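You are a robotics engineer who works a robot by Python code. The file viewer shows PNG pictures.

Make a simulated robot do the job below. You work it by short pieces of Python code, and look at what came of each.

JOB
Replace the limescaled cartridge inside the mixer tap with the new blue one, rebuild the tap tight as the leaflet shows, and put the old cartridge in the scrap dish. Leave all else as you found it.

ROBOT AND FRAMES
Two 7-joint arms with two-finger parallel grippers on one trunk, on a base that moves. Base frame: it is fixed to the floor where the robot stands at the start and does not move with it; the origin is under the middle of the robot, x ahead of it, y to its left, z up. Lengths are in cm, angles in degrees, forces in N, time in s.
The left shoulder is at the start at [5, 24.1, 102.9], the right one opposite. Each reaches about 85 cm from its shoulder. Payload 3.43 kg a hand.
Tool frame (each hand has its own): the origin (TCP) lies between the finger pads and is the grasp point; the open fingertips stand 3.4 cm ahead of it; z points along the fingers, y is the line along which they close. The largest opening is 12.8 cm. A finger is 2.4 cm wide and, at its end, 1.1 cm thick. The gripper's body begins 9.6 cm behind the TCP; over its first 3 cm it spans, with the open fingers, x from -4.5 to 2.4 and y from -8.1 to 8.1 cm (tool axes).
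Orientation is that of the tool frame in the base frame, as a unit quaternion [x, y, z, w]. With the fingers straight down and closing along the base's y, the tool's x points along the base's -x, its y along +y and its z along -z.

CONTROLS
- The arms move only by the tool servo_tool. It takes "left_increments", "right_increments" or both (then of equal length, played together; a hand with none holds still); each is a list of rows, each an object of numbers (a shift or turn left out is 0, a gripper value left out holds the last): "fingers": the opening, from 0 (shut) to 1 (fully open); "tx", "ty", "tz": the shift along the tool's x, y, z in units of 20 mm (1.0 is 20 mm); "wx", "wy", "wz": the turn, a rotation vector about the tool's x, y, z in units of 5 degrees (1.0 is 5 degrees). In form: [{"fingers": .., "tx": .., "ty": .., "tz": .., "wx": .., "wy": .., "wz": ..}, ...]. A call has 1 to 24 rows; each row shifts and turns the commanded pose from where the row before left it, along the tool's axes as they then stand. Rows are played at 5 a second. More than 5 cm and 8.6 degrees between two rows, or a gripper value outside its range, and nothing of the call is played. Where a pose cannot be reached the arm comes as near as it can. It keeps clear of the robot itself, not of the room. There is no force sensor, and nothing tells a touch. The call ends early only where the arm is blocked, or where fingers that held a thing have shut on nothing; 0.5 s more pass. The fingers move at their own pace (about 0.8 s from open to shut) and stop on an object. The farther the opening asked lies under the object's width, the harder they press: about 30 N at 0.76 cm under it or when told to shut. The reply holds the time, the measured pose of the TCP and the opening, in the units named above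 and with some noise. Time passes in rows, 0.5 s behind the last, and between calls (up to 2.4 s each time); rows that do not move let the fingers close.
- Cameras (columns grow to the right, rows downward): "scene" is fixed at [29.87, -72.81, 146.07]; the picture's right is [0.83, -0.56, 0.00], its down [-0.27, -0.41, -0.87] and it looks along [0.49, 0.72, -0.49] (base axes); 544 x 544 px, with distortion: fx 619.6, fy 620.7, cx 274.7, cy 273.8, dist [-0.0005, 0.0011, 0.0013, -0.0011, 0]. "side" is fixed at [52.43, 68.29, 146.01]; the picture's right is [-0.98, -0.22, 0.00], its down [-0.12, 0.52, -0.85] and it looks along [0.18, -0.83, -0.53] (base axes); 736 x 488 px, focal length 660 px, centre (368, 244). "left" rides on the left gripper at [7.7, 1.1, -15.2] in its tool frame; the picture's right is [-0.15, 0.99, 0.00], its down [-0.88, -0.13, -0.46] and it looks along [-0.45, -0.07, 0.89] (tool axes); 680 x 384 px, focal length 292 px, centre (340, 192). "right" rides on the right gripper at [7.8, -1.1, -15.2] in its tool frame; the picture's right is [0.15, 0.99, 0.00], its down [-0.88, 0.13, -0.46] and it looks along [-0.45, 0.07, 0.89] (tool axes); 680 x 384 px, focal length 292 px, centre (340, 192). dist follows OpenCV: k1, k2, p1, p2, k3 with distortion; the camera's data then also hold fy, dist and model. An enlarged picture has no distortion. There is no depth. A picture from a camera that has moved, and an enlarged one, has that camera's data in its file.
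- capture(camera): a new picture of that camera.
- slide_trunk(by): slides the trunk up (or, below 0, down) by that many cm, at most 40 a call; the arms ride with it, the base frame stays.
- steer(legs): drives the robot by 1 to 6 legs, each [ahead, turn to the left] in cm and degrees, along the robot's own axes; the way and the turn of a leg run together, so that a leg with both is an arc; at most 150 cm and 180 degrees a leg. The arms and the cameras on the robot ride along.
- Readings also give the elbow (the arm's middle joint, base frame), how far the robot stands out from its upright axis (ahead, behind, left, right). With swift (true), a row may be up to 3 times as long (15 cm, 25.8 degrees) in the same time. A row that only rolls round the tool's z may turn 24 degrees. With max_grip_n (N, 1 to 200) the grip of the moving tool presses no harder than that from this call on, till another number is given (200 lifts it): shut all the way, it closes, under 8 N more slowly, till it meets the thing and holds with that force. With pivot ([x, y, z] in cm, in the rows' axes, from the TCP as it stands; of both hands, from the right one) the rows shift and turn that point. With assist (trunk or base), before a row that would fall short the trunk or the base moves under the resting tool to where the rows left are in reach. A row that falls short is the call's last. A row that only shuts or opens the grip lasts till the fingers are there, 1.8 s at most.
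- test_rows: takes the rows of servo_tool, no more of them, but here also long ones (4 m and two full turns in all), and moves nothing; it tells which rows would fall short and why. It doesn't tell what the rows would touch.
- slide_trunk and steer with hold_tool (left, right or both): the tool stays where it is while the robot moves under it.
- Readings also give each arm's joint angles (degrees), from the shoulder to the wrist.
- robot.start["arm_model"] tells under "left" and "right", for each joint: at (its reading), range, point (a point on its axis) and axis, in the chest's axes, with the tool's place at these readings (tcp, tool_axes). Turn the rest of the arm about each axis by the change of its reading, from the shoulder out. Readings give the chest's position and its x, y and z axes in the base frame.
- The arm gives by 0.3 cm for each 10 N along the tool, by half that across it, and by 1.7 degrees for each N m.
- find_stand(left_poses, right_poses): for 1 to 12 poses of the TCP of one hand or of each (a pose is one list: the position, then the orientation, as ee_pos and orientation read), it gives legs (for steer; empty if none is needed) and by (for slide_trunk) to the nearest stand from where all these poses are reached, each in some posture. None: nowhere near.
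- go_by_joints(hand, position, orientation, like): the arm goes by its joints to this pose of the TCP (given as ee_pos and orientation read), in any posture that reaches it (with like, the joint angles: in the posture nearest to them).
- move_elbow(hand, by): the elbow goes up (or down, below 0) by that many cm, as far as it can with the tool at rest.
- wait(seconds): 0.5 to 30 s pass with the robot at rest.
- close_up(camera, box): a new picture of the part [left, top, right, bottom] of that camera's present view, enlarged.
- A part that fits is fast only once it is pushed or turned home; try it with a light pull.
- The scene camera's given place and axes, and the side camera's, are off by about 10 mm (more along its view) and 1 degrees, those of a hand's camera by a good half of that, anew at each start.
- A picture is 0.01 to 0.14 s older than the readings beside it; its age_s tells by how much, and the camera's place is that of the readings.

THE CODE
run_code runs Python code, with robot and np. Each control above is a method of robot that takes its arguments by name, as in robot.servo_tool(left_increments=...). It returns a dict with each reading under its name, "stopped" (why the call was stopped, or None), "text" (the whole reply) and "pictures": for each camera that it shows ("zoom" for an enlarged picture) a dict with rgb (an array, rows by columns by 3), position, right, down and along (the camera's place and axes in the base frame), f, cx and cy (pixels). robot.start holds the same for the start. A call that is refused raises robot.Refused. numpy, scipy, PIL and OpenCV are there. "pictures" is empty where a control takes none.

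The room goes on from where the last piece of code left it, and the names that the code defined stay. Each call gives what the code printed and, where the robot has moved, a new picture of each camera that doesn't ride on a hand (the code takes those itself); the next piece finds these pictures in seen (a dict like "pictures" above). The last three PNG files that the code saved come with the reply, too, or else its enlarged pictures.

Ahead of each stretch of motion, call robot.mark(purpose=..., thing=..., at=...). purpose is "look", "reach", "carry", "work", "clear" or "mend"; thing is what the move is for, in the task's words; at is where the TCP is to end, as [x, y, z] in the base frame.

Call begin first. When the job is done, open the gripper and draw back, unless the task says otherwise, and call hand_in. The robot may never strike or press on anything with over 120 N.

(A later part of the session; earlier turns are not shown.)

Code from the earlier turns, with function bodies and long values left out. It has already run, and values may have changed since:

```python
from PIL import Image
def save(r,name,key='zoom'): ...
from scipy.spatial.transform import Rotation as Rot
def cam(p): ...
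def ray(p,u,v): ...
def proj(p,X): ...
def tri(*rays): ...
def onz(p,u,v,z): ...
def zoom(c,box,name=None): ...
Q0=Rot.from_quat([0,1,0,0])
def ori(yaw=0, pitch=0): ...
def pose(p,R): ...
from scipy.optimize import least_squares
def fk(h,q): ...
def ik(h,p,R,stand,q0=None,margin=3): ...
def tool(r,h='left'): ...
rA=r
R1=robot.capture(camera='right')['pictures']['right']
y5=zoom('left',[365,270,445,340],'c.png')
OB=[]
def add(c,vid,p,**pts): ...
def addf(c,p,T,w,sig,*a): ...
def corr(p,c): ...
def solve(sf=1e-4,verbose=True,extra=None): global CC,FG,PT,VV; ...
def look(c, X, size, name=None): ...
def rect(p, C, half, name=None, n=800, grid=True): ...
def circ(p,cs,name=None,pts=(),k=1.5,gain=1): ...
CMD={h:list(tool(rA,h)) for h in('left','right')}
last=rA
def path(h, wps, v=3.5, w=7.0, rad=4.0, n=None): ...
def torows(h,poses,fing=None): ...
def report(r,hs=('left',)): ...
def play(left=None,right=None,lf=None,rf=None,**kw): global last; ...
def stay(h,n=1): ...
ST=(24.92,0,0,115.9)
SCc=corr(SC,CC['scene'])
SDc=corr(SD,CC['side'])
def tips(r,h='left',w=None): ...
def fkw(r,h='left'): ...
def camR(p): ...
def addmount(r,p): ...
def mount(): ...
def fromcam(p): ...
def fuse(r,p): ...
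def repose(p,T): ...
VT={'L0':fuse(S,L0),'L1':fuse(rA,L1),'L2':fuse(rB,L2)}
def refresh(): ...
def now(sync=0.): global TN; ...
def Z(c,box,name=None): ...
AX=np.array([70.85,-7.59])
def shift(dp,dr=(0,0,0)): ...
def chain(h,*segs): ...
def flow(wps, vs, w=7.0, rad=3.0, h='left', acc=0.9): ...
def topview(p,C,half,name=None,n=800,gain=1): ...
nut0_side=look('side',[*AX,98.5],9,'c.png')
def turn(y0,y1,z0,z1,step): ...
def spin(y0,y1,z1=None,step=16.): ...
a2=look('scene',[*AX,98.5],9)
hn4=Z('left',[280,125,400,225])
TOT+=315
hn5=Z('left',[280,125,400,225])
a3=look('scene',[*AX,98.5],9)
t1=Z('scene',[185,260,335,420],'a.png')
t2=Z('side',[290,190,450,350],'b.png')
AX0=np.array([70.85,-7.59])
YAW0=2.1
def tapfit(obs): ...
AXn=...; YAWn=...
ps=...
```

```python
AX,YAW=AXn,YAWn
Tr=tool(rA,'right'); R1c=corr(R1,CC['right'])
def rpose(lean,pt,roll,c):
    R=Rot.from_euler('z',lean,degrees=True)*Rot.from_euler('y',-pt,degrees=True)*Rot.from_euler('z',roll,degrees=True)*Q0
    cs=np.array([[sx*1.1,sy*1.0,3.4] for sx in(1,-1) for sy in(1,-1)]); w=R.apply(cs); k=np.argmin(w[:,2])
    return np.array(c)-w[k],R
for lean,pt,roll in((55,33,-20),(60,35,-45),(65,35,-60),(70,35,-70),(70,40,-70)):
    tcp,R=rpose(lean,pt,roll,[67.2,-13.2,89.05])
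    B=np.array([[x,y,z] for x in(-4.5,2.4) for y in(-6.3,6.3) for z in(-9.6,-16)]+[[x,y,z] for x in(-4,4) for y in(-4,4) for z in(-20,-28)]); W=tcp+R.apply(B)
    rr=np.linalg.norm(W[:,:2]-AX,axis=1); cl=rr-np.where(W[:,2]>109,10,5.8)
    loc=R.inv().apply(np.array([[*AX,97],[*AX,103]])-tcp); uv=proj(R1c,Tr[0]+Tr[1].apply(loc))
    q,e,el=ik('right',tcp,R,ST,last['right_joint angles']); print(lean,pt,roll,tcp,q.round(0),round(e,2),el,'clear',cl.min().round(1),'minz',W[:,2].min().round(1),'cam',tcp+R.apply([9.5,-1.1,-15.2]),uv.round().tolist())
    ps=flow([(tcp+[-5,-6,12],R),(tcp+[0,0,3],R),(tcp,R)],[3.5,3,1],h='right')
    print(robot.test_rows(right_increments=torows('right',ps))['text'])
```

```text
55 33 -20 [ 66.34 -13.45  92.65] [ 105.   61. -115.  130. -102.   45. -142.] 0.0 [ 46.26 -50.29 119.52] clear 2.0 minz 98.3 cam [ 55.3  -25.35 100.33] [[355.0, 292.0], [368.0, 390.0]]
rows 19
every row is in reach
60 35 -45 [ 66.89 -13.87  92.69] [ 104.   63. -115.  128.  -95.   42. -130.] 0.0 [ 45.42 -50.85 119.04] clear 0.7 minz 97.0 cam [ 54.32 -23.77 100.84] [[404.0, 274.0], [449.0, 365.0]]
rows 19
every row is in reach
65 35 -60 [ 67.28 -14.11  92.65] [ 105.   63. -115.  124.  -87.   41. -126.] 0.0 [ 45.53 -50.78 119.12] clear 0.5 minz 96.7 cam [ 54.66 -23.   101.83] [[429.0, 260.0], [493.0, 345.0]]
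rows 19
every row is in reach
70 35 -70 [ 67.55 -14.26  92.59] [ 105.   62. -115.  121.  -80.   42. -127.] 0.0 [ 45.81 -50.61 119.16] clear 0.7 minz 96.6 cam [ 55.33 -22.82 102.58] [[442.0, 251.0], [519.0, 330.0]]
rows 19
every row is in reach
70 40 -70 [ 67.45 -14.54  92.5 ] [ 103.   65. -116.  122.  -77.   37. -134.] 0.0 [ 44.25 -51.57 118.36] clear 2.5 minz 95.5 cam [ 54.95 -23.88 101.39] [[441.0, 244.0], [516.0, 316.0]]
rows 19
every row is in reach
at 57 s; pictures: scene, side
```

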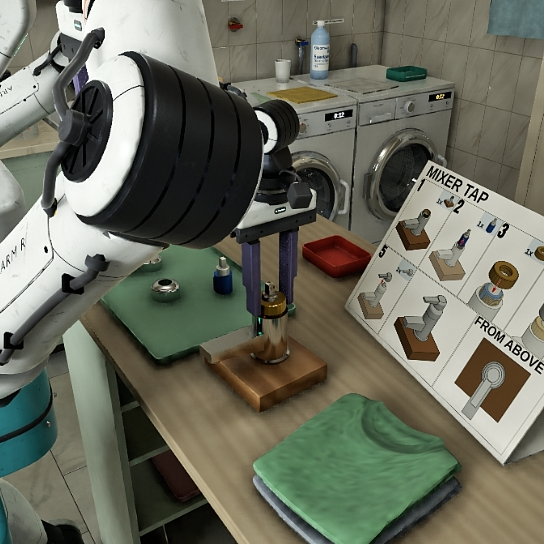

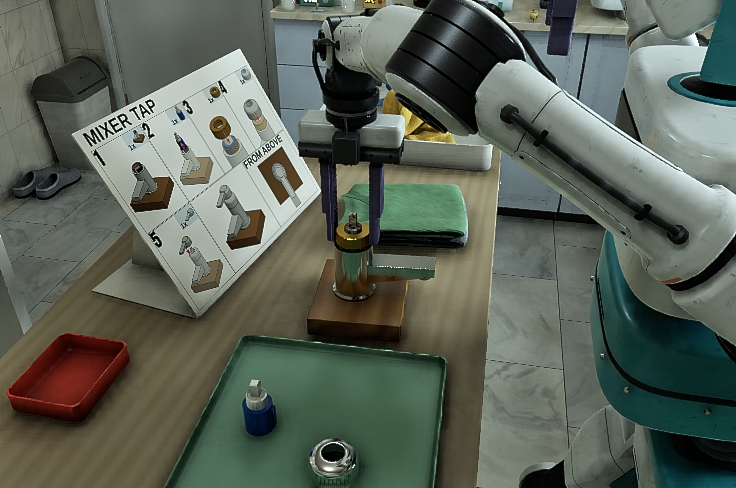

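```python
RT,RR_=rpose(70,42,-70,[67.2,-13.2,89.05])
robot.mark(purpose='reach',thing='wooden base of the tap, to steady it',at=[float(x) for x in RT])
ps=flow([(RT+[-7,-7,10],RR_),(RT+[-0.5,-1,2.5],RR_),(RT+[0,0,0.35],RR_)],[3.5,3,1],h='right')
play(left=[(np.r_[CMD['left'][0][:2],101.2],ori(92))],right=ps,rf={1:0}); now()
Rp=robot.capture(camera='right')['pictures']['right']; Rpc=corr(Rp,CC['right'])
circ(Rpc,[(*AX,97.15,2.68),(*AX,89.5,3.1)],'a.png',[[67.2,-13.2,89.05]]); Z('right',[270,110,400,200],'b.png');
```

```text
rows 18
left at [ 71.    -7.46 101.23] off [0.15 0.13 0.03] rot off [-0.16 -0.16  0.27] w 4.69 q [120.9, -7.6, -117.0, 68.9, 131.0, -76.0, 155.9] chest z 115.68 stopped None
right at [ 67.43 -14.85  92.83] off [ 0.02 -0.19  0.02] rot off [-0.22 -0.29 -0.01] w 0.01 q [105.0, 67.0, -118.3, 122.4, -74.9, 35.1, -136.7] chest z 115.68 stopped None
fused [ 71.    -7.49 101.15] vs down [-0.26  0.12 92.28] off [ 0.15  0.1  -0.05] [-0.24 -0.09  0.28]
at 62 s; pictures: scene, side, a.png, b.png
```

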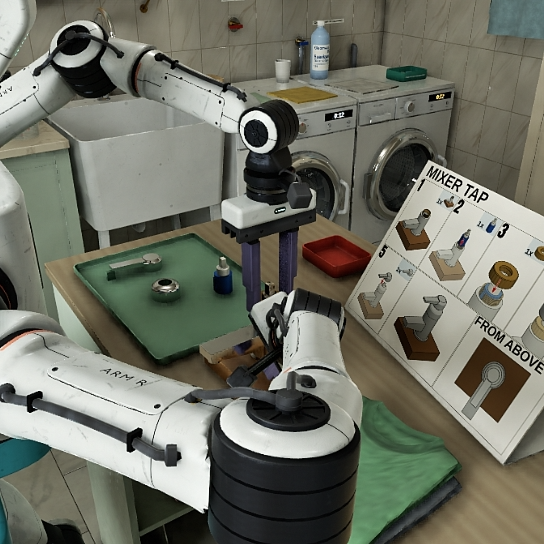

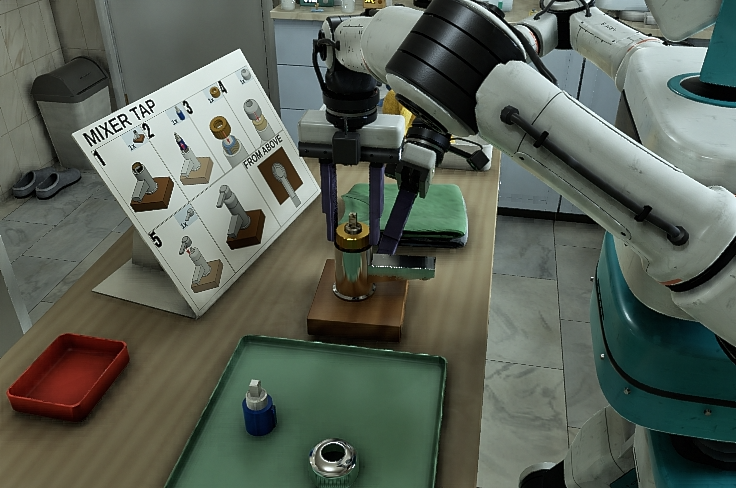

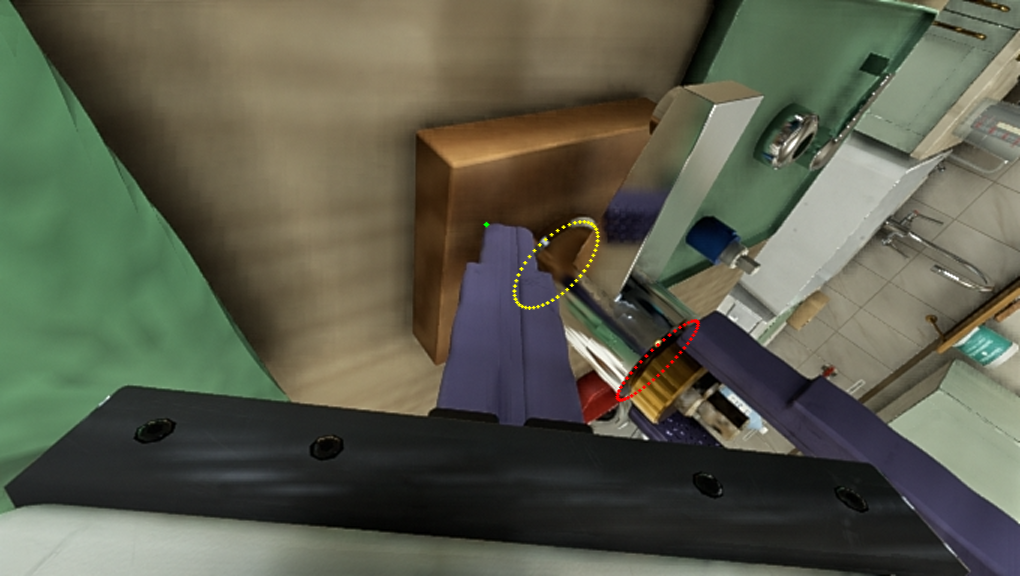

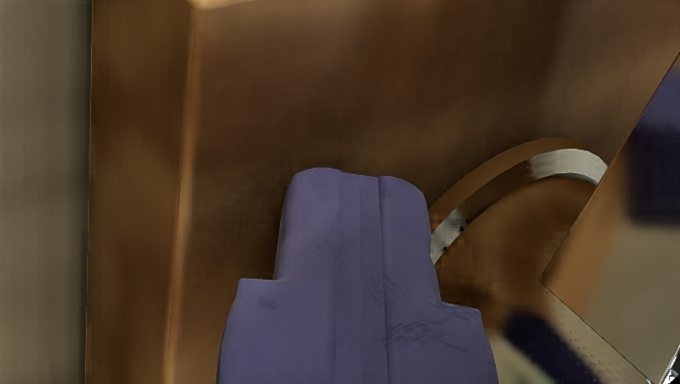

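```python
robot.mark(purpose='work',thing='wooden base of the tap, to steady it',at=[float(x) for x in RT])
play(right=flow([(RT+[0.05,0.14,-0.65],None)],[.35],h='right'))
robot.mark(purpose='work',thing='brass nut',at=[*AX,101.2])
shift([0.08,0.06,0])
ps=spin(92,-223,101.15,step=22)
print(robot.test_rows(left_increments=torows('left',ps))['text'])
play(left=stay('left')+ps,lf={0:6.4}); now()
hn6=Z('left',[280,125,400,225]); circ(hn6,[(*AX,99.19,2.42),(*AX,97.15,2.68),(*AX,99.75,1.2)],'a.png',[[*AX,101.7]])
RB=[385,195,535,315]; rr0=Z('right',RB,'b.png')
```

```text
rows 4
right at [ 67.38 -14.74  92.56] off [-0.08 -0.22  0.75] rot off [ 0.14 -0.31  0.03] w 0.01 q [104.3, 66.9, -118.2, 122.1, -74.9, 34.6, -137.2] chest z 115.72 stopped None
every row is in reach
left at [ 71.05  -7.5  101.31] off [-0.07 -0.01  0.16] rot off [-0.08 -0.21 -0.28] w 6.4 q [101.1, -3.1, -88.4, 69.0, 99.9, -94.7, -150.7] chest z 115.99 stopped None
fused [ 70.89  -7.54 101.36] vs down [ -0.34   0.03 136.72] off [-0.23 -0.05  0.21] [-0.12 -0.24 -0.28]
at 67 s; pictures: scene, side, a.png, b.png
```

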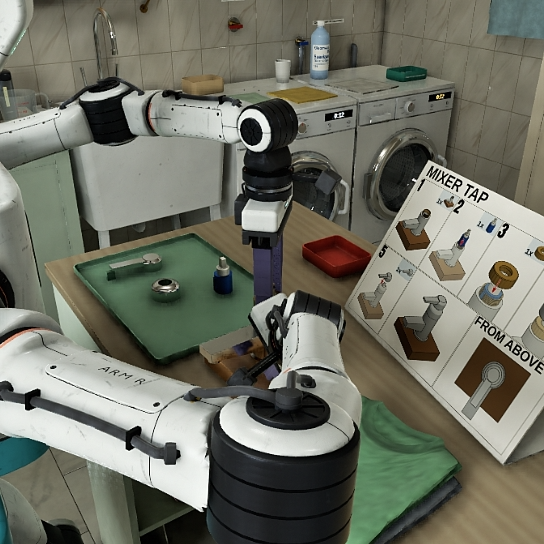

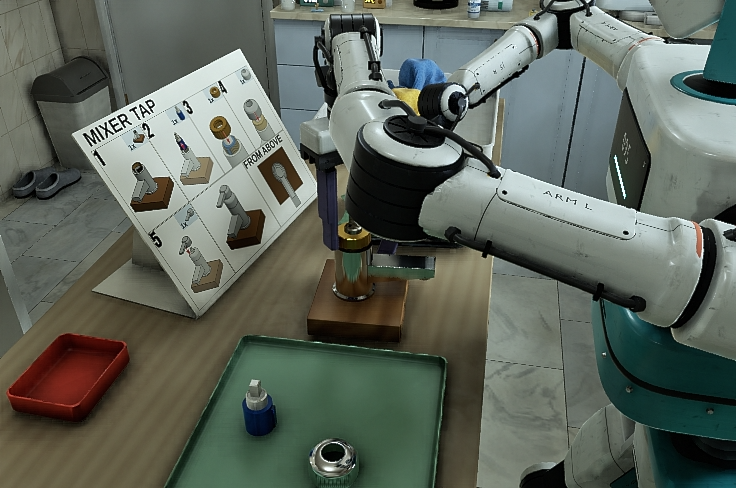

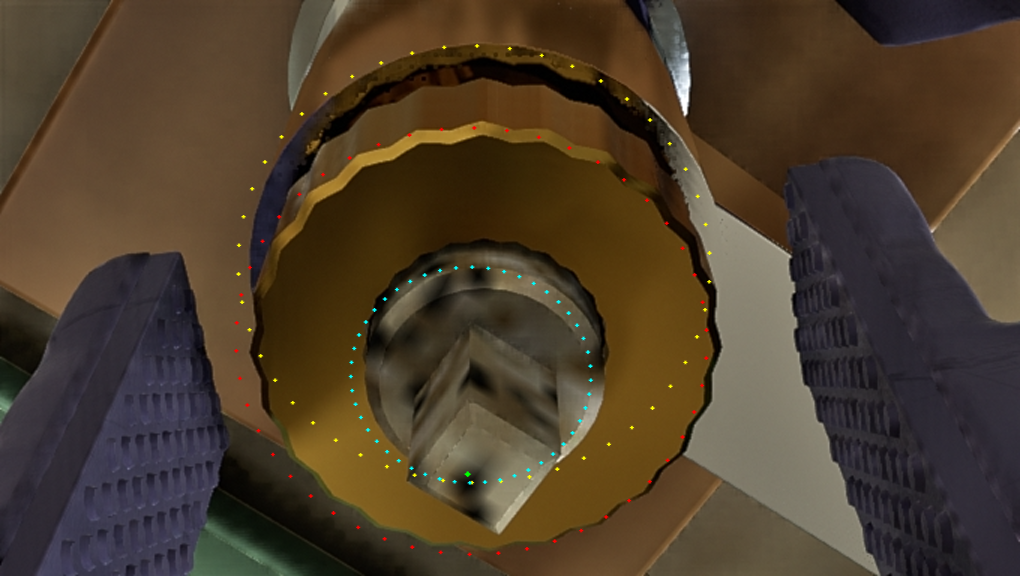

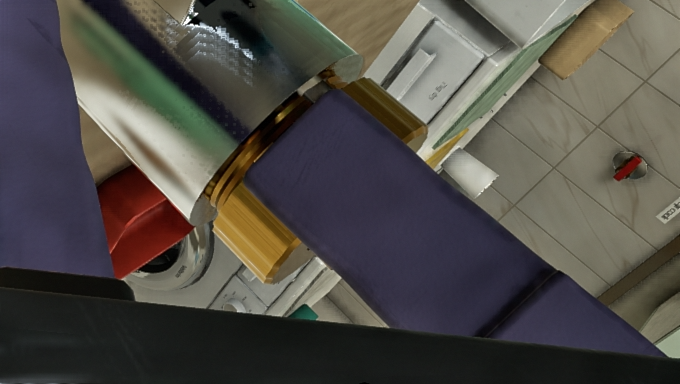

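```python
shift([-0.08,-0.03,0.1])
ps=[(np.r_[AX,101.15],ori(-223))]*3
play(left=ps,lf={2:0}); T_n2=now(); hn7=Z('left',[280,125,400,225])
play(left=spin(-223,92,101.65,step=18)); TOT+=315; now(); hn8=Z('left',[280,125,400,225]); rr1=Z('right',RB,'b.png')
Image.fromarray(np.vstack([hn7['rgb'],hn8['rgb']])).save('a.png'); b2=look('side',[*AX0,98.5],9); Image.fromarray(np.vstack([nut0_side['rgb'],b2['rgb']])).save('c.png')
```

```text
left at [ 71.07  -7.5  101.18] off [-0.05 -0.01  0.03] rot off [-0.08 -0.21 -0.18] w 4.84 q [100.8, -3.3, -88.4, 68.2, 99.8, -94.8, -151.1] chest z 115.99 stopped None
fused [ 71.    -7.52 101.18] vs down [ -0.14   0.08 136.9 ] off [-0.12 -0.03  0.03] [-0.1  -0.08 -0.1 ]
left at [ 71.07  -7.43 101.34] off [-0.05  0.06 -0.31] rot off [-0.33  0.16  0.11] w 4.84 q [119.7, -7.3, -115.9, 68.2, 129.6, -76.9, 155.7] chest z 115.97 stopped None
fused [ 71.    -7.48 101.29] vs down [-0.18  0.33 92.  ] off [-0.12  0.01 -0.36] [-0.32  0.09 -0.  ]
at 74 s; pictures: scene, side, b.png, a.png, c.png
```

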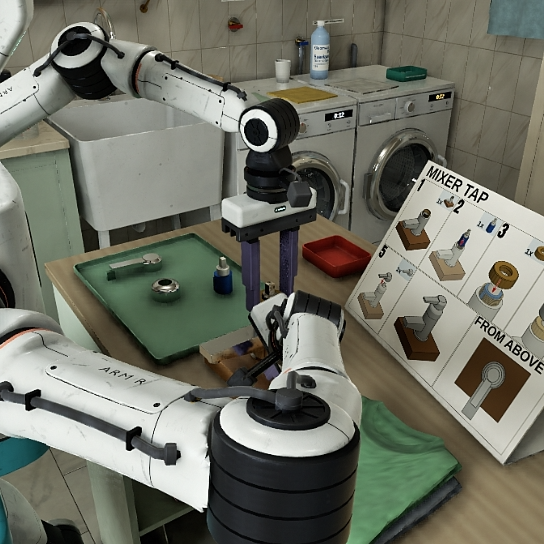

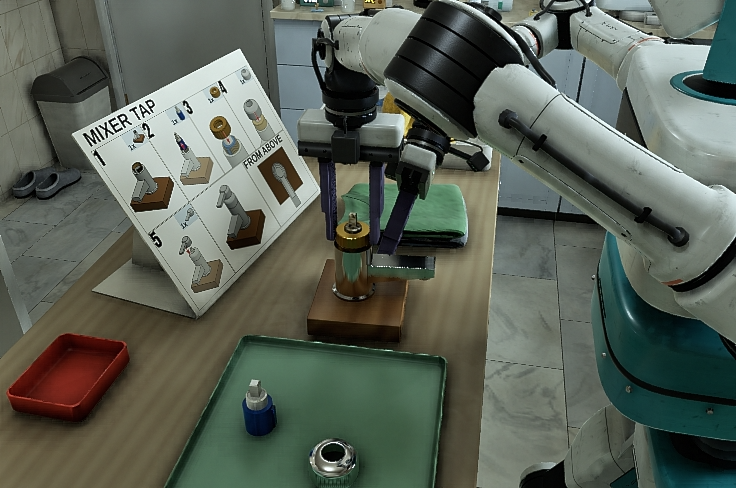

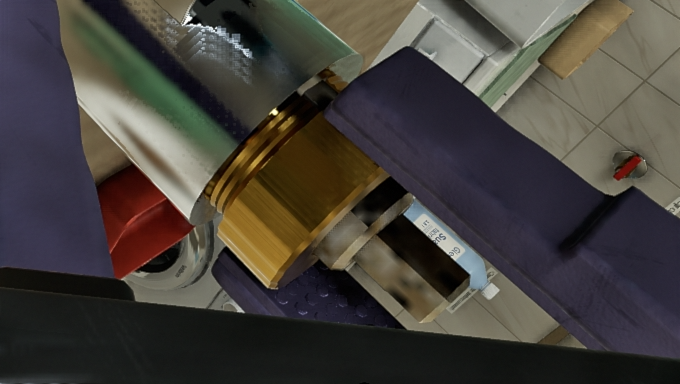

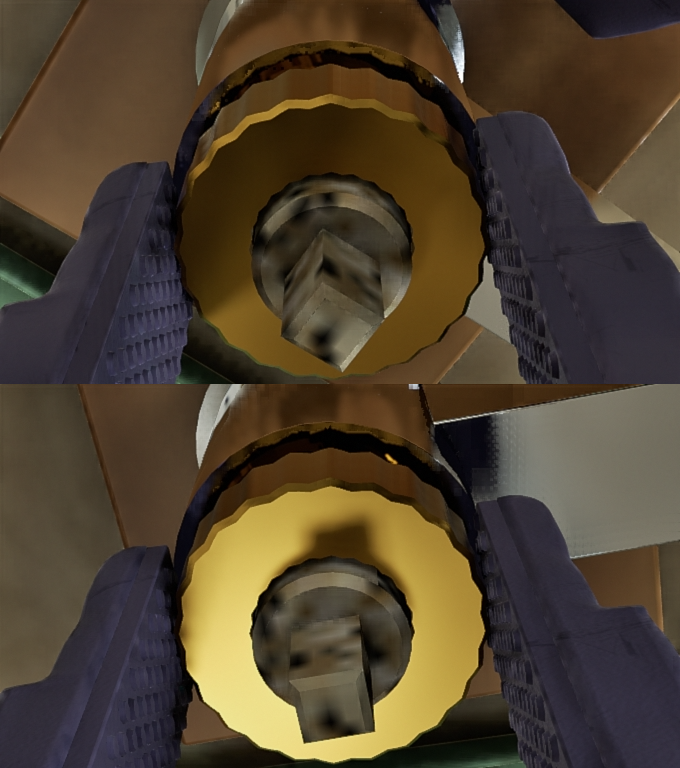

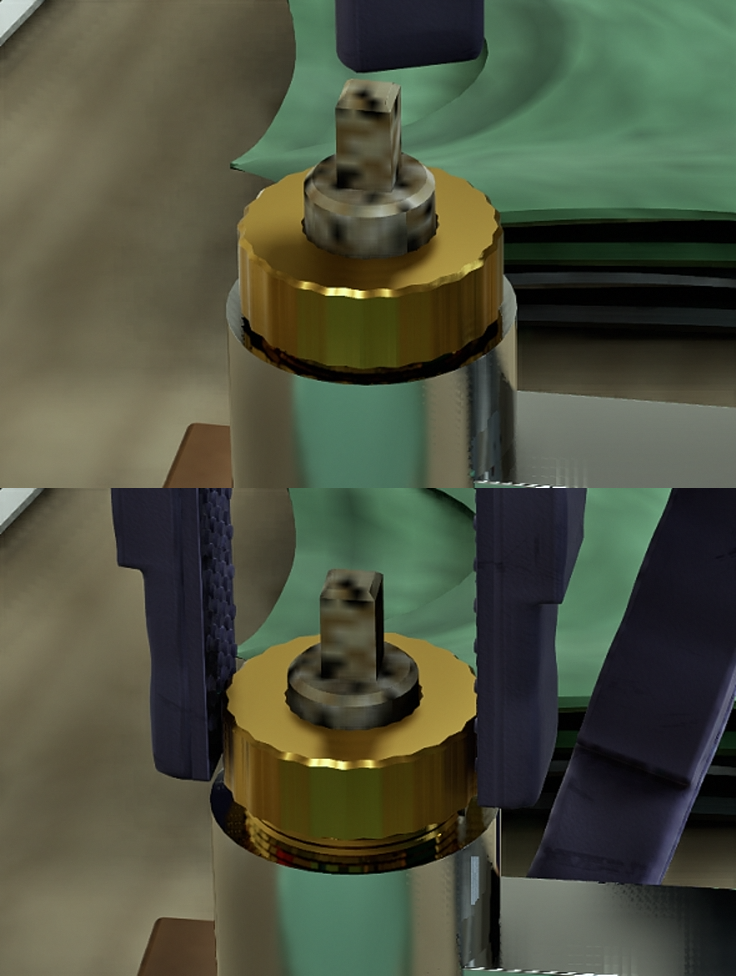

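```python
shift([-0.04,0,0])
def unstroke():
    global TOT,T_ng,hng
    z=100.87+TOT/360*0.15
    ps=[(np.r_[AX,z+0.05],ori(92))]*2; keep=CMD['left']; CMD['left']=list(ps[0]); ps=ps+spin(92,-223,z,step=22); CMD['left']=keep
    play(left=ps+[ps[-1]]*2,lf={1:6.4,len(ps)+1:0}); T_ng=now(); hng=Z('left',[280,125,400,225])
    play(left=spin(-223,92,z+0.55,step=18)); TOT+=315; T=now()
    print('TOT',TOT,'rise',T[0][2]-T_ng[0][2]); return T[0][2]-T_ng[0][2]
d=unstroke()
hn8=Z('left',[280,125,400,225]); rr1=Z('right',RB,'b.png')
Image.fromarray(np.vstack([hng['rgb'],hn8['rgb']])).save('a.png')
```

```text
left at [ 71.09  -7.55 101.2 ] off [-0.03 -0.06 -0.06] rot off [-0.26 -0.02  0.04] w 4.71 q [101.6, -3.4, -89.2, 68.0, 100.8, -94.2, -151.3] chest z 115.88 stopped None
fused [ 71.12  -7.5  101.24] vs down [ -0.17   0.24 136.94] off [ 0.   -0.01 -0.03] [-0.22 -0.05 -0.06]
left at [ 71.28  -7.38 101.77] off [ 0.16  0.11 -0.04] rot off [-0.49 -0.01 -0.06] w 4.71 q [119.9, -7.0, -115.5, 67.9, 129.6, -77.6, 155.4] chest z 115.91 stopped None
fused [ 71.17  -7.32 101.81] vs down [-0.29  0.37 91.97] off [ 0.05  0.17 -0.  ] [-0.42  0.04 -0.03]
TOT 1259 rise 0.5721933810469864
at 84 s; pictures: scene, side, b.png, a.png
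```

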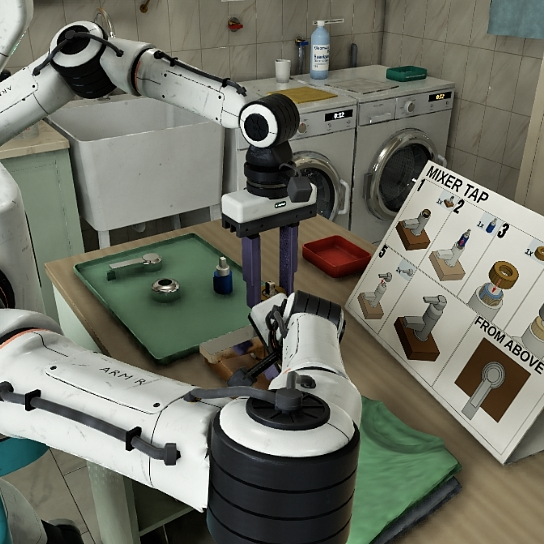

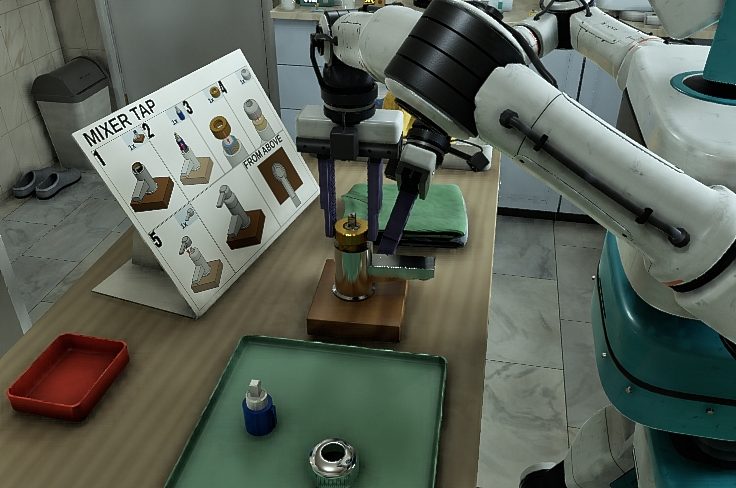

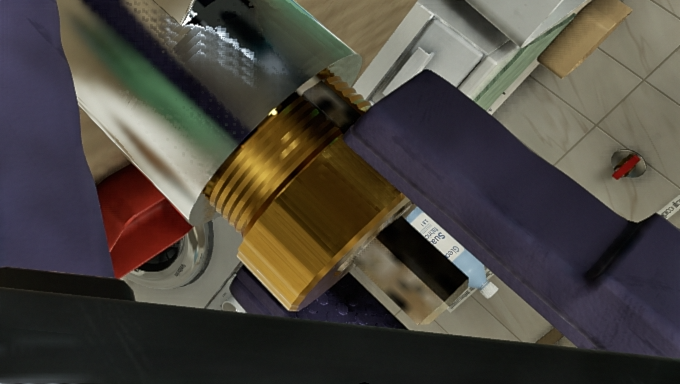

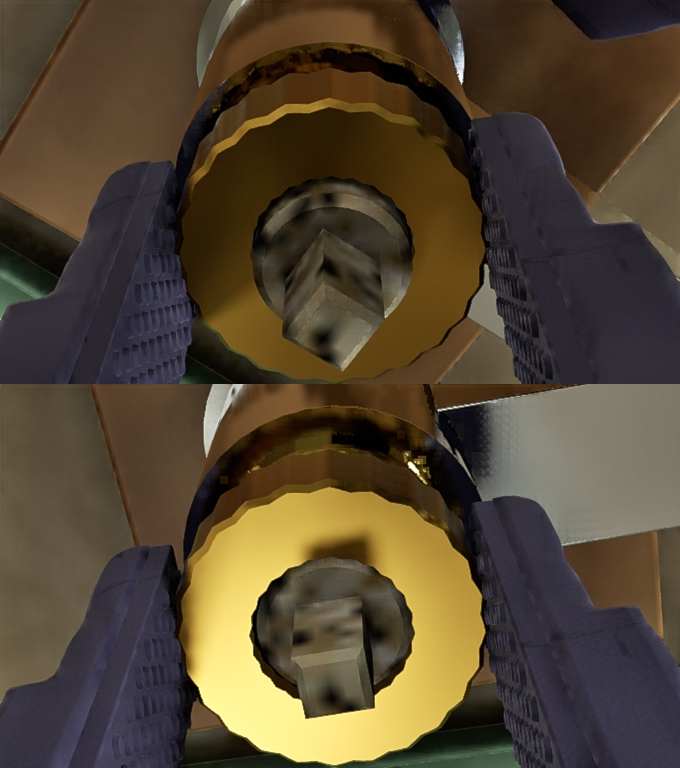

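```python
NT=np.array([65.5,10.5])
shift([0.03,0.08,0])
robot.mark(purpose='carry',thing='brass nut',at=[*NT,90.05])
ps=flow([([*AX,106],None),([*AX,109],None),([67,6,105],ori(62)),([*NT,97],ori(47)),([*NT,91],None),([*NT,90.05],None)],[1.3,3,3.5,3.5,3,.6])
print(robot.test_rows(left_increments=torows('left',ps))['text'])
play(left=ps); T_ntset=now(); C_ntset=tuple(CMD['left'])
hn9=Z('left',[280,125,400,225]); rr2=Z('right',RB); Image.fromarray(np.vstack([hn9['rgb'],rr2['rgb']])).save('a.png'); c=look('scene',[*NT,88],10); circ(c,[(*TN[0][:2],86.4,2.45)],'b.png'); old_side=look('side',[*AX0,98.5],9,'c.png')
```

```text
rows 19
every row is in reach
left at [65.46 10.53 90.04] off [-0.04  0.03 -0.01] rot off [ 0.    0.   -0.33] w 4.71 q [114.0, 25.8, -122.4, 110.0, 104.9, -63.5, 121.1] chest z 115.8 stopped None
fused [65.46 10.5  90.05] vs down [-0.05  0.02 46.77] off [-0.04 -0.   -0.  ] [-0.05 -0.   -0.23]
at 89 s; pictures: scene, side, a.png, b.png, c.png
```

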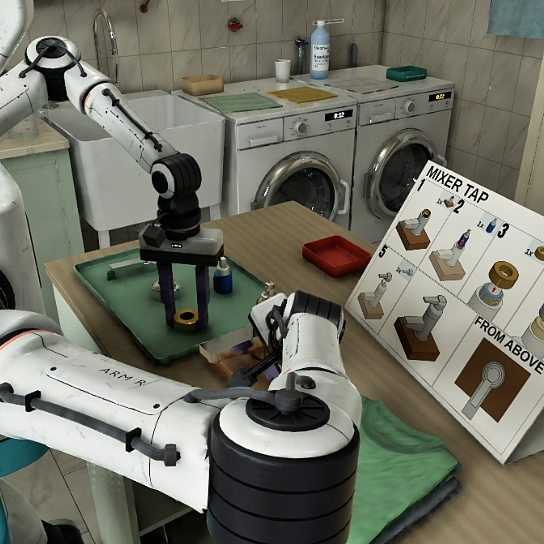

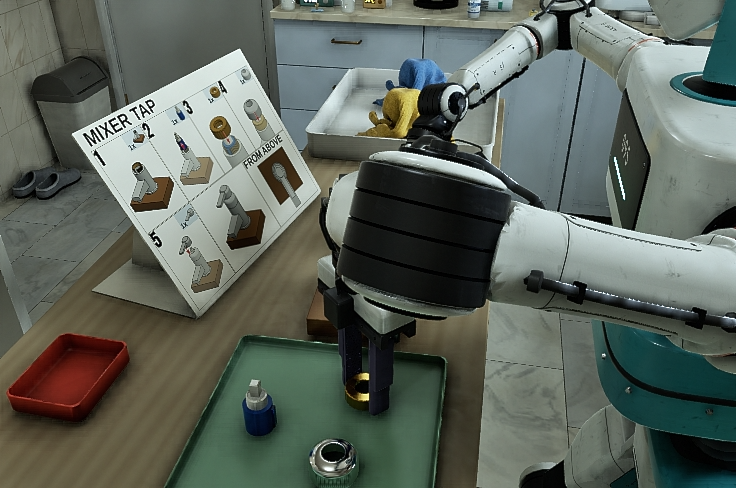

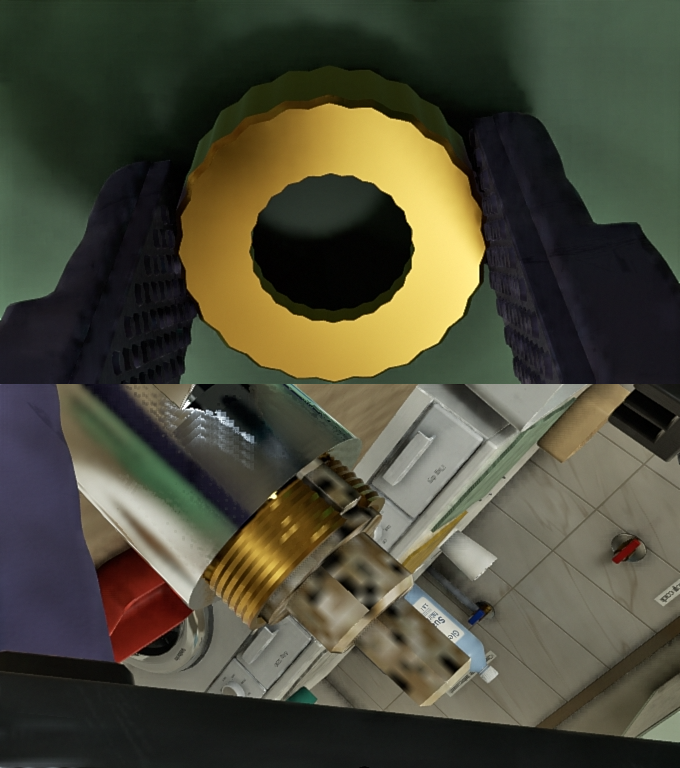

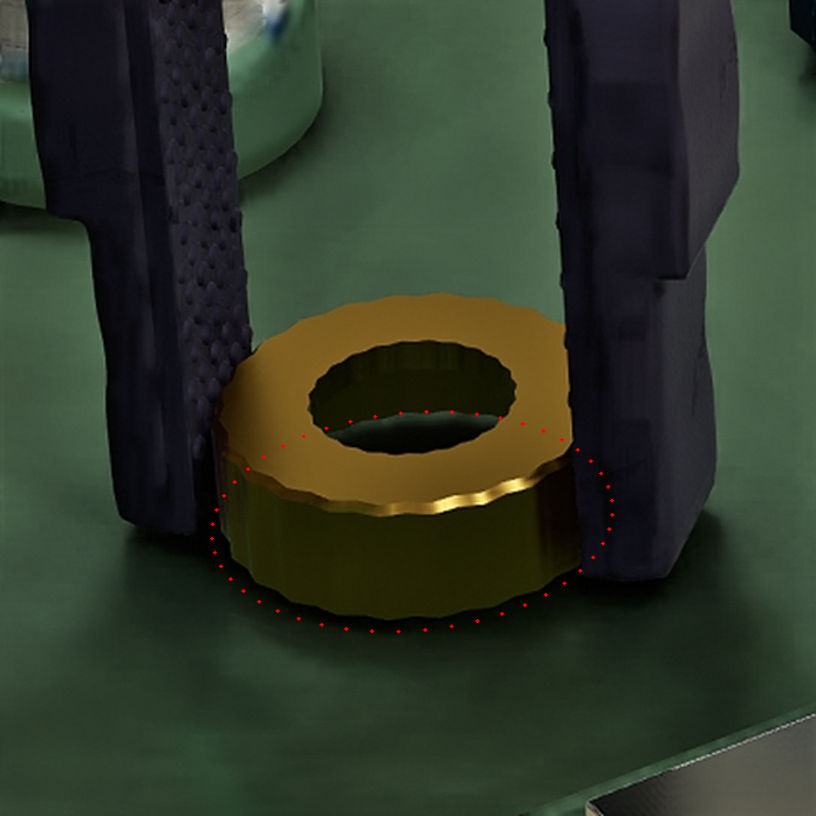

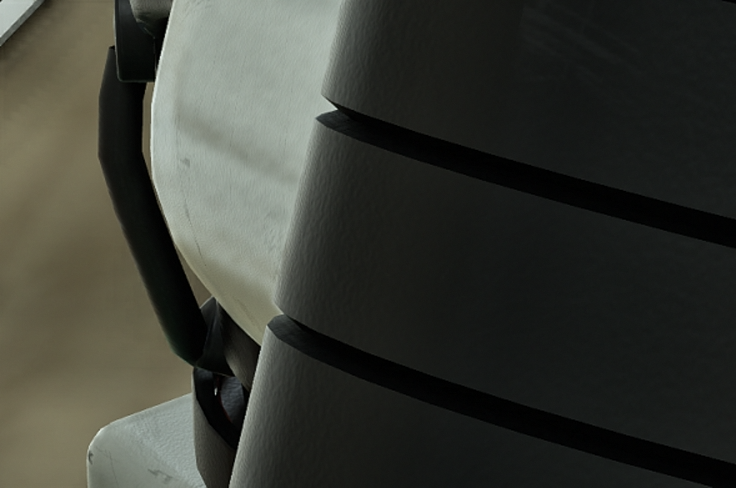

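```python
y5c=corr(repose(y5,VT['L1']),CC['left']); d1=Z('scene',[295,215,385,305],'a.png'); d2=Z('side',[0,325,140,430],'b.png')
for z in (88.6,89.2):
    print(z,[onz(y5c,u,v,z) for u,v in[(172,150),(520,112),(511,306),(193,336)]])
cor=np.array([onz(y5c,u,v,89) for u,v in[(172,150),(520,112),(511,306),(193,336)]])
circ(d1,[],'a.png',cor); circ(d2,[],'b.png',cor)
for pt in (25,30,35):
    R=ori(-5,pt); tcp=np.array([100.3,15,86.4+5.3])-R.apply([1.2,0,3.4])
    q,e,el=ik('left',tcp,R,ST); print(pt,tcp,q.round(0),round(e,2),el)
    q,e,el=ik('left',tcp+[0,0,7],R,ST); print(pt,tcp,q.round(0),round(e,2),el)
```

```text
88.6 [array([97.86,  9.79, 88.6 ]), array([97.76, 21.93, 88.6 ]), array([107.63,  21.73,  88.6 ]), array([107.59,   9.78,  88.6 ])]
89.2 [array([97.22,  9.78, 89.2 ]), array([97.12, 21.74, 89.2 ]), array([106.85,  21.55,  89.2 ]), array([106.8 ,   9.77,  89.2 ])]
25 [99.95 15.03 95.29] [  95.    2. -113.   22.  107.  -62.   15.] 0.01 [ 60.92  23.42 117.79]
25 [99.95 15.03 95.29] [  99.   -3. -112.   11.  110.  -70.    8.] 0.03 [ 60.5   20.69 120.17]
30 [99.64 15.06 95.24] [  98.   11. -114.   41.   99.  -54.   27.] 0.0 [ 60.54  28.03 119.37]
30 [99.64 15.06 95.24] [ 104.   10. -112.   38.  102.  -61.   24.] 0.0 [ 60.09  27.53 122.49]
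35 [99.34 15.08 95.17] [ 100.   15. -116.   52.   91.  -48.   38.] 0.0 [ 60.01  30.58 120.11]
35 [99.34 15.08 95.17] [ 105.   15. -113.   51.   95.  -55.   33.] 0.0 [ 59.43  30.49 123.23]
at 89 s; pictures: a.png, b.png
```

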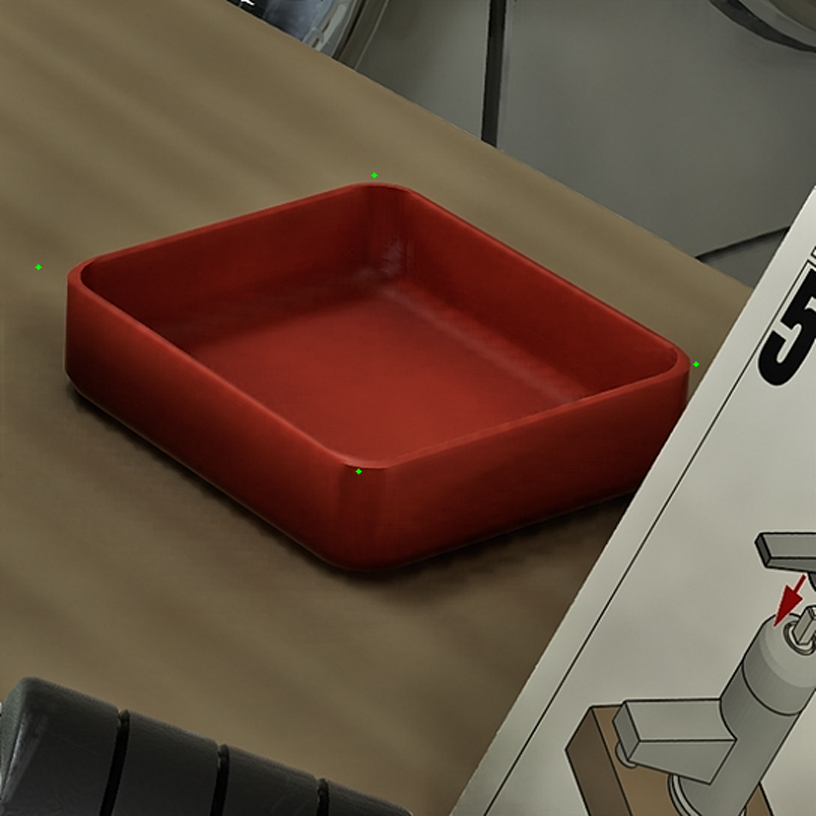

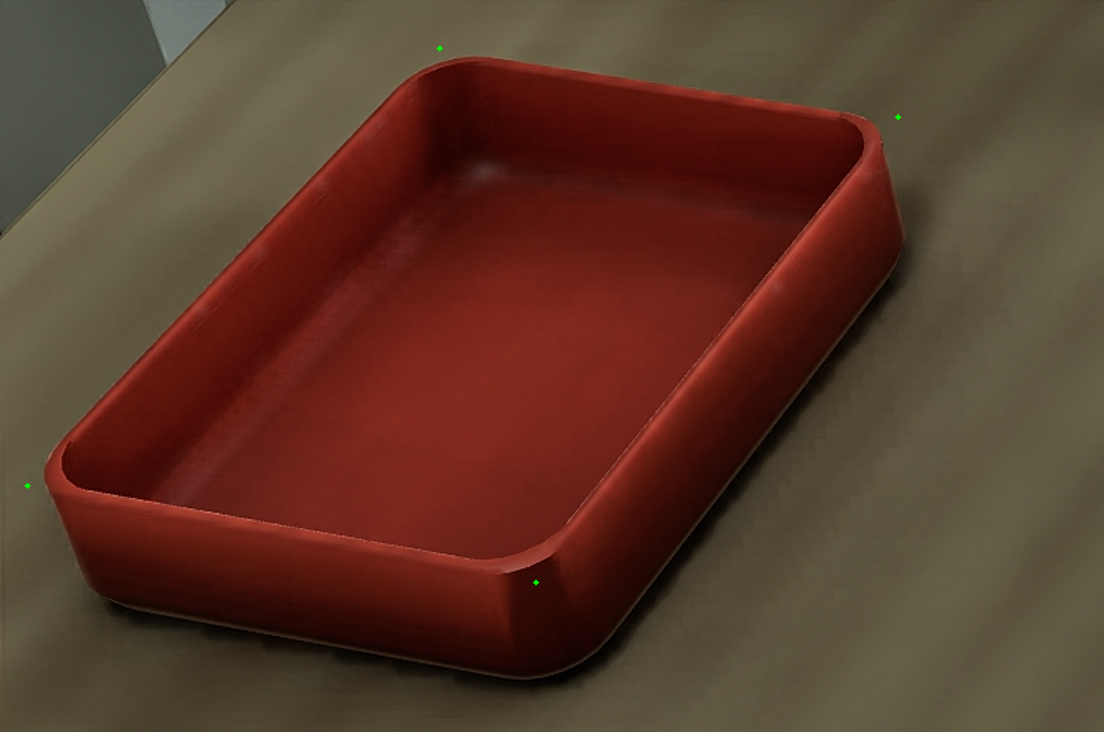

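```python
play(left=[(np.r_[NT,89.92],ori(47))]*3,lf={2:6.6}); T_ntrel=now(); hn10=Z('left',[280,125,400,225])
Ro=ori(YAW,32); ex=Rot.from_euler('z',YAW,degrees=True).apply([1,0,0])
OC=np.r_[AX,100.15]-0.45*ex-Ro.apply([1.2,0,3.4]); print(OC)
robot.mark(purpose='reach',thing='old limescaled cartridge',at=[float(x) for x in OC])
ps=flow([([*NT,97],ori(43,3)),([66.5,5,107],ori(22,19)),(OC+[-1,0,5.5],Ro),(OC,None)],[3,3.5,3.5,1.6])
print(robot.test_rows(left_increments=torows('left',ps))['text'])
play(left=ps,lf={5:3.2}); now()
ho0=Z('left',[280,110,400,210]); circ(ho0,[(*AX,97.15,2.68),(*AX,99.75,1.2),(*AX,98.5,1.7)],'a.png',[[*AX,101.7]]); Z('right',RB,'b.png'); old_side=look('side',[*AX0,98.5],9,'c.png')
```

```text
left at [65.5  10.51 89.81] off [ 0.    0.01 -0.11] rot off [-0.06 -0.15 -0.33] w 6.61 q [113.8, 25.6, -122.5, 110.0, 104.5, -63.3, 121.4] chest z 115.8 stopped None
fused [65.47 10.42 89.87] vs down [-0.09 -0.07 46.69] off [-0.03 -0.08 -0.05] [-0.06 -0.09 -0.31]
[ 69.89  -7.59 103.67]
rows 17
every row is in reach
left at [ 69.89  -7.66 103.67] off [ 0.   -0.07  0.  ] rot off [-0.32  0.05 -0.16] w 3.19 q [128.4, -5.4, -110.4, 96.9, 94.9, -70.5, 104.0] chest z 115.89 stopped None
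fused [ 69.84  -7.64 103.63] vs down [  0.98 -31.87   4.47] off [-0.05 -0.05 -0.04] [-0.29  0.1  -0.08]
at 93 s; pictures: scene, side, a.png, b.png, c.png
```

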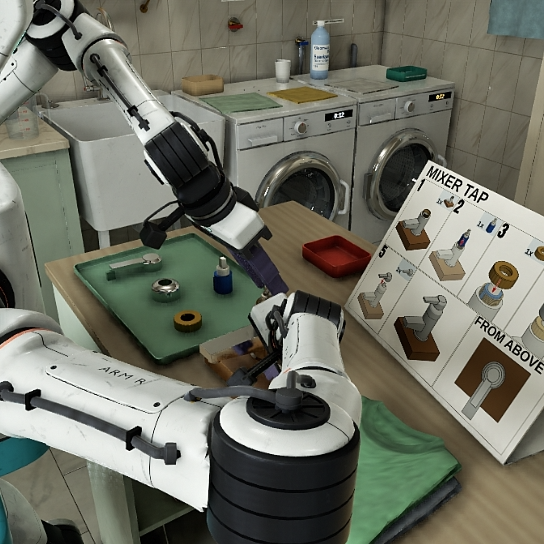

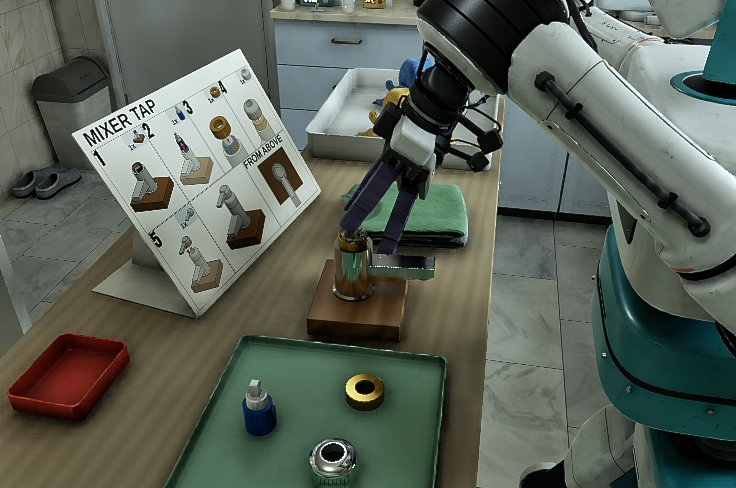

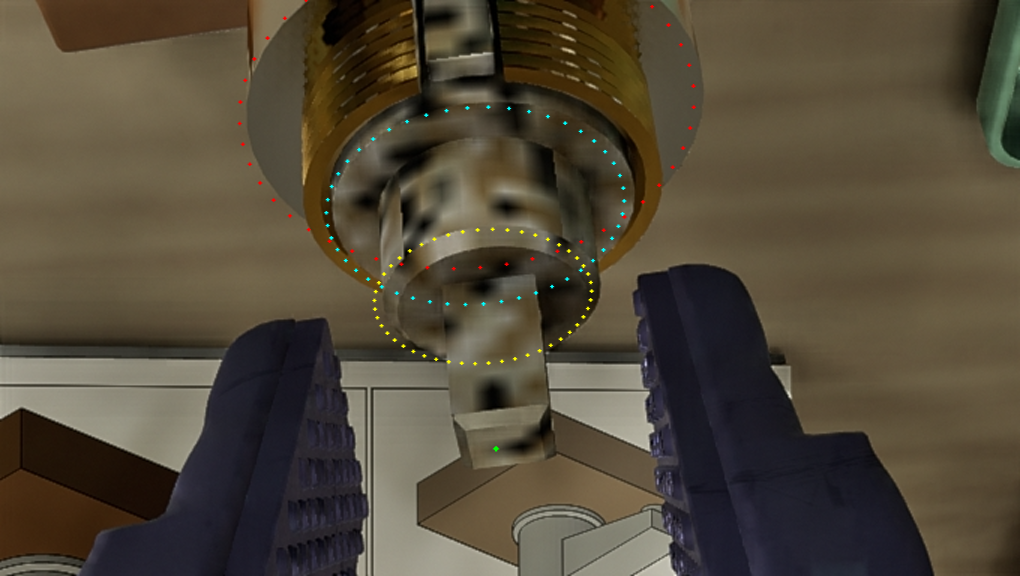

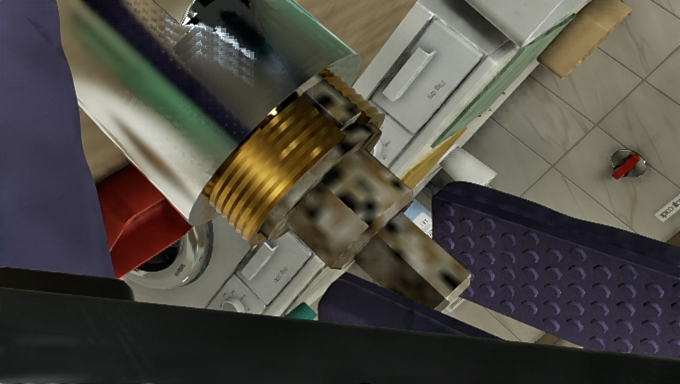

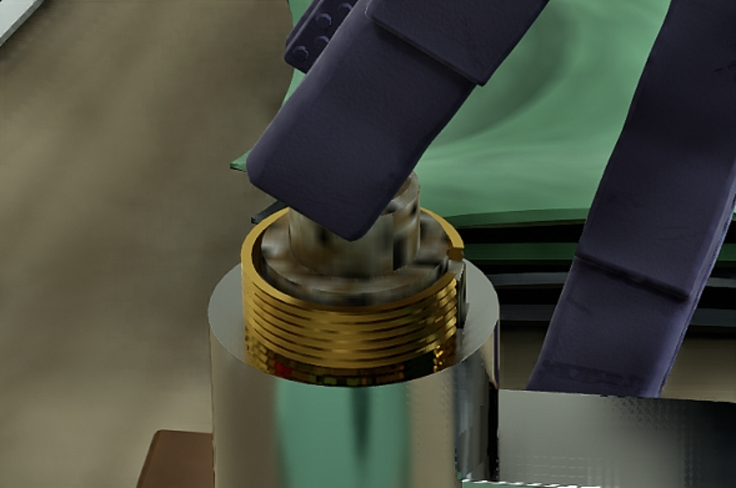

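```python
shift([-0.03,-0.05,0])
play(left=[(OC,Ro)]*2,lf={1:0}); T_old=now(); ho1=Z('left',[280,110,400,210]); old_right=Z('right',RB)
robot.mark(purpose='work',thing='old limescaled cartridge',at=[float(x) for x in OC+[0,0,1.5]])
play(left=stay('left')+flow([(OC+[0,0,1.5],None)],[.3])); now(); ho2=Z('left',[280,110,400,210]); Z('right',RB,'b.png')
Image.fromarray(np.vstack([ho1['rgb'],ho2['rgb']])).save('a.png')
```

```text
left at [ 69.93  -7.64 103.72] off [ 0.04 -0.05  0.05] rot off [-0.27 -0.09  0.1 ] w 0.87 q [128.5, -5.4, -110.4, 96.8, 94.9, -70.5, 103.9] chest z 115.89 stopped None
fused [ 69.89  -7.63 103.7 ] vs down [  1.03 -31.98   4.55] off [-0.   -0.04  0.03] [-0.26 -0.01 -0.  ]
rows 6
left at [ 69.97  -7.5  105.22] off [0.08 0.09 0.05] rot off [-0.27 -0.09  0.1 ] w 0.86 q [129.4, -4.6, -109.1, 96.3, 96.0, -71.9, 102.4] chest z 115.89 stopped None
fused [ 69.91  -7.47 105.15] vs down [  1.06 -32.05   4.55] off [ 0.03  0.12 -0.02] [-0.23 -0.08  0.01]
at 96 s; pictures: scene, side, b.png, a.png
```

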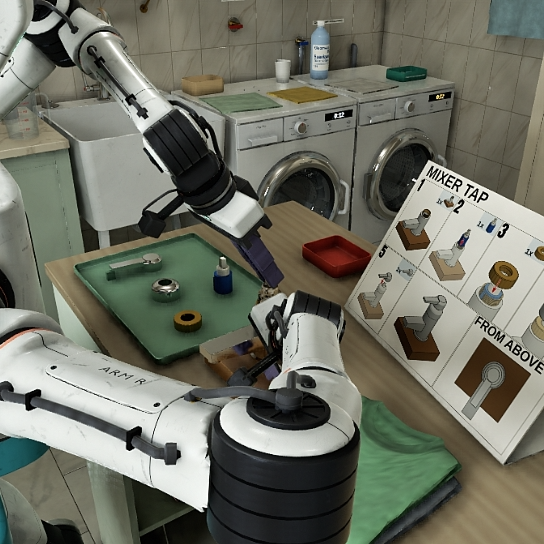

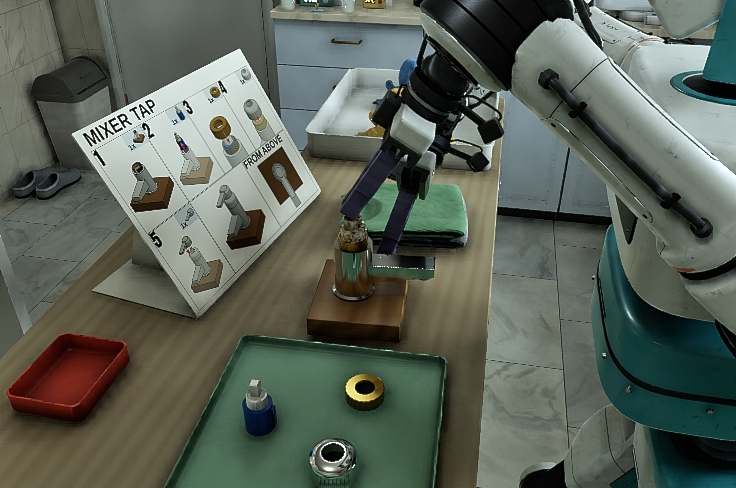

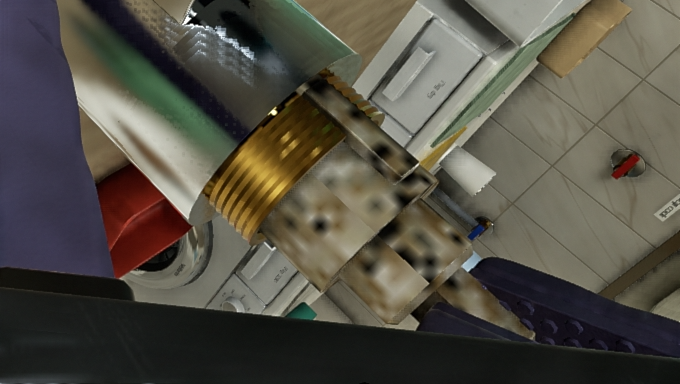

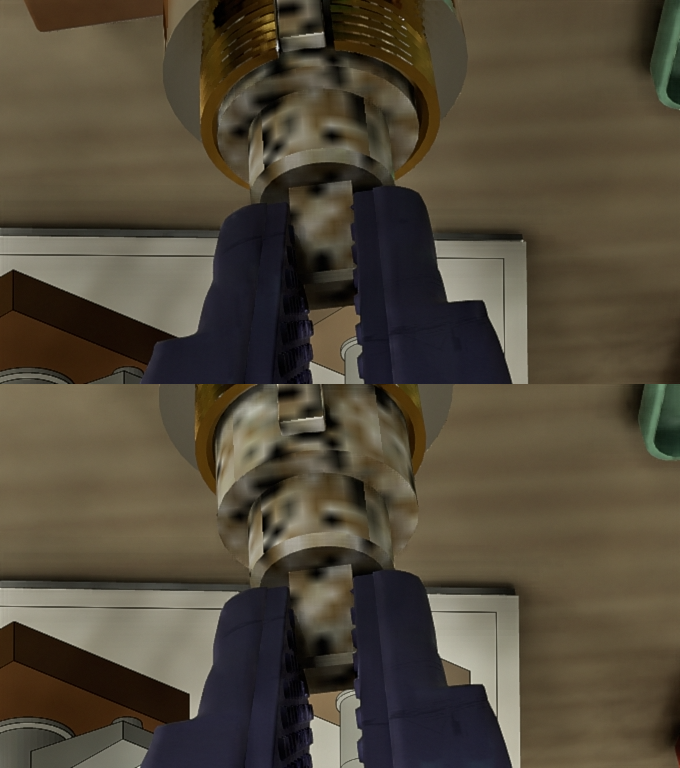

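```python
DP=np.array([101.7,15.8,86.5])+(OC-np.r_[AX,94.83])
robot.mark(purpose='carry',thing='old limescaled cartridge',at=[float(x) for x in DP])
ps=flow([(OC+[0,0,4.2],None),(OC+[0,0,8],None),([84,10,108.5],None),(DP+[0,0,8],None),(DP+[0,0,1],None),(DP,None)],[1,2.5,4.2,4.2,3,.6])
print(robot.test_rows(left_increments=torows('left',ps))['text'])
play(left=ps); now()
ho3=Z('left',[250,40,430,210],'a.png'); c=look('side',[101.7,15.8,89],14); circ(c,[(101.7,15.8,86.5,1.7)],'b.png'); empty_side=look('side',[*AX0,98.5],9,'c.png')
```

```text
rows 22
every row is in reach
left at [100.7   15.51  95.21] off [ 0.23 -0.19 -0.13] rot off [-0.27 -0.09  0.1 ] w 0.86 q [96.4, 7.3, -113.1, 36.6, 92.9, -55.4, 38.1] chest z 115.89 stopped None
fused [100.61  15.5   95.27] vs down [  0.97 -32.04   4.53] off [ 0.14 -0.21 -0.07] [-0.31 -0.07 -0.03]
at 101 s; pictures: scene, side, a.png, b.png, c.png
```

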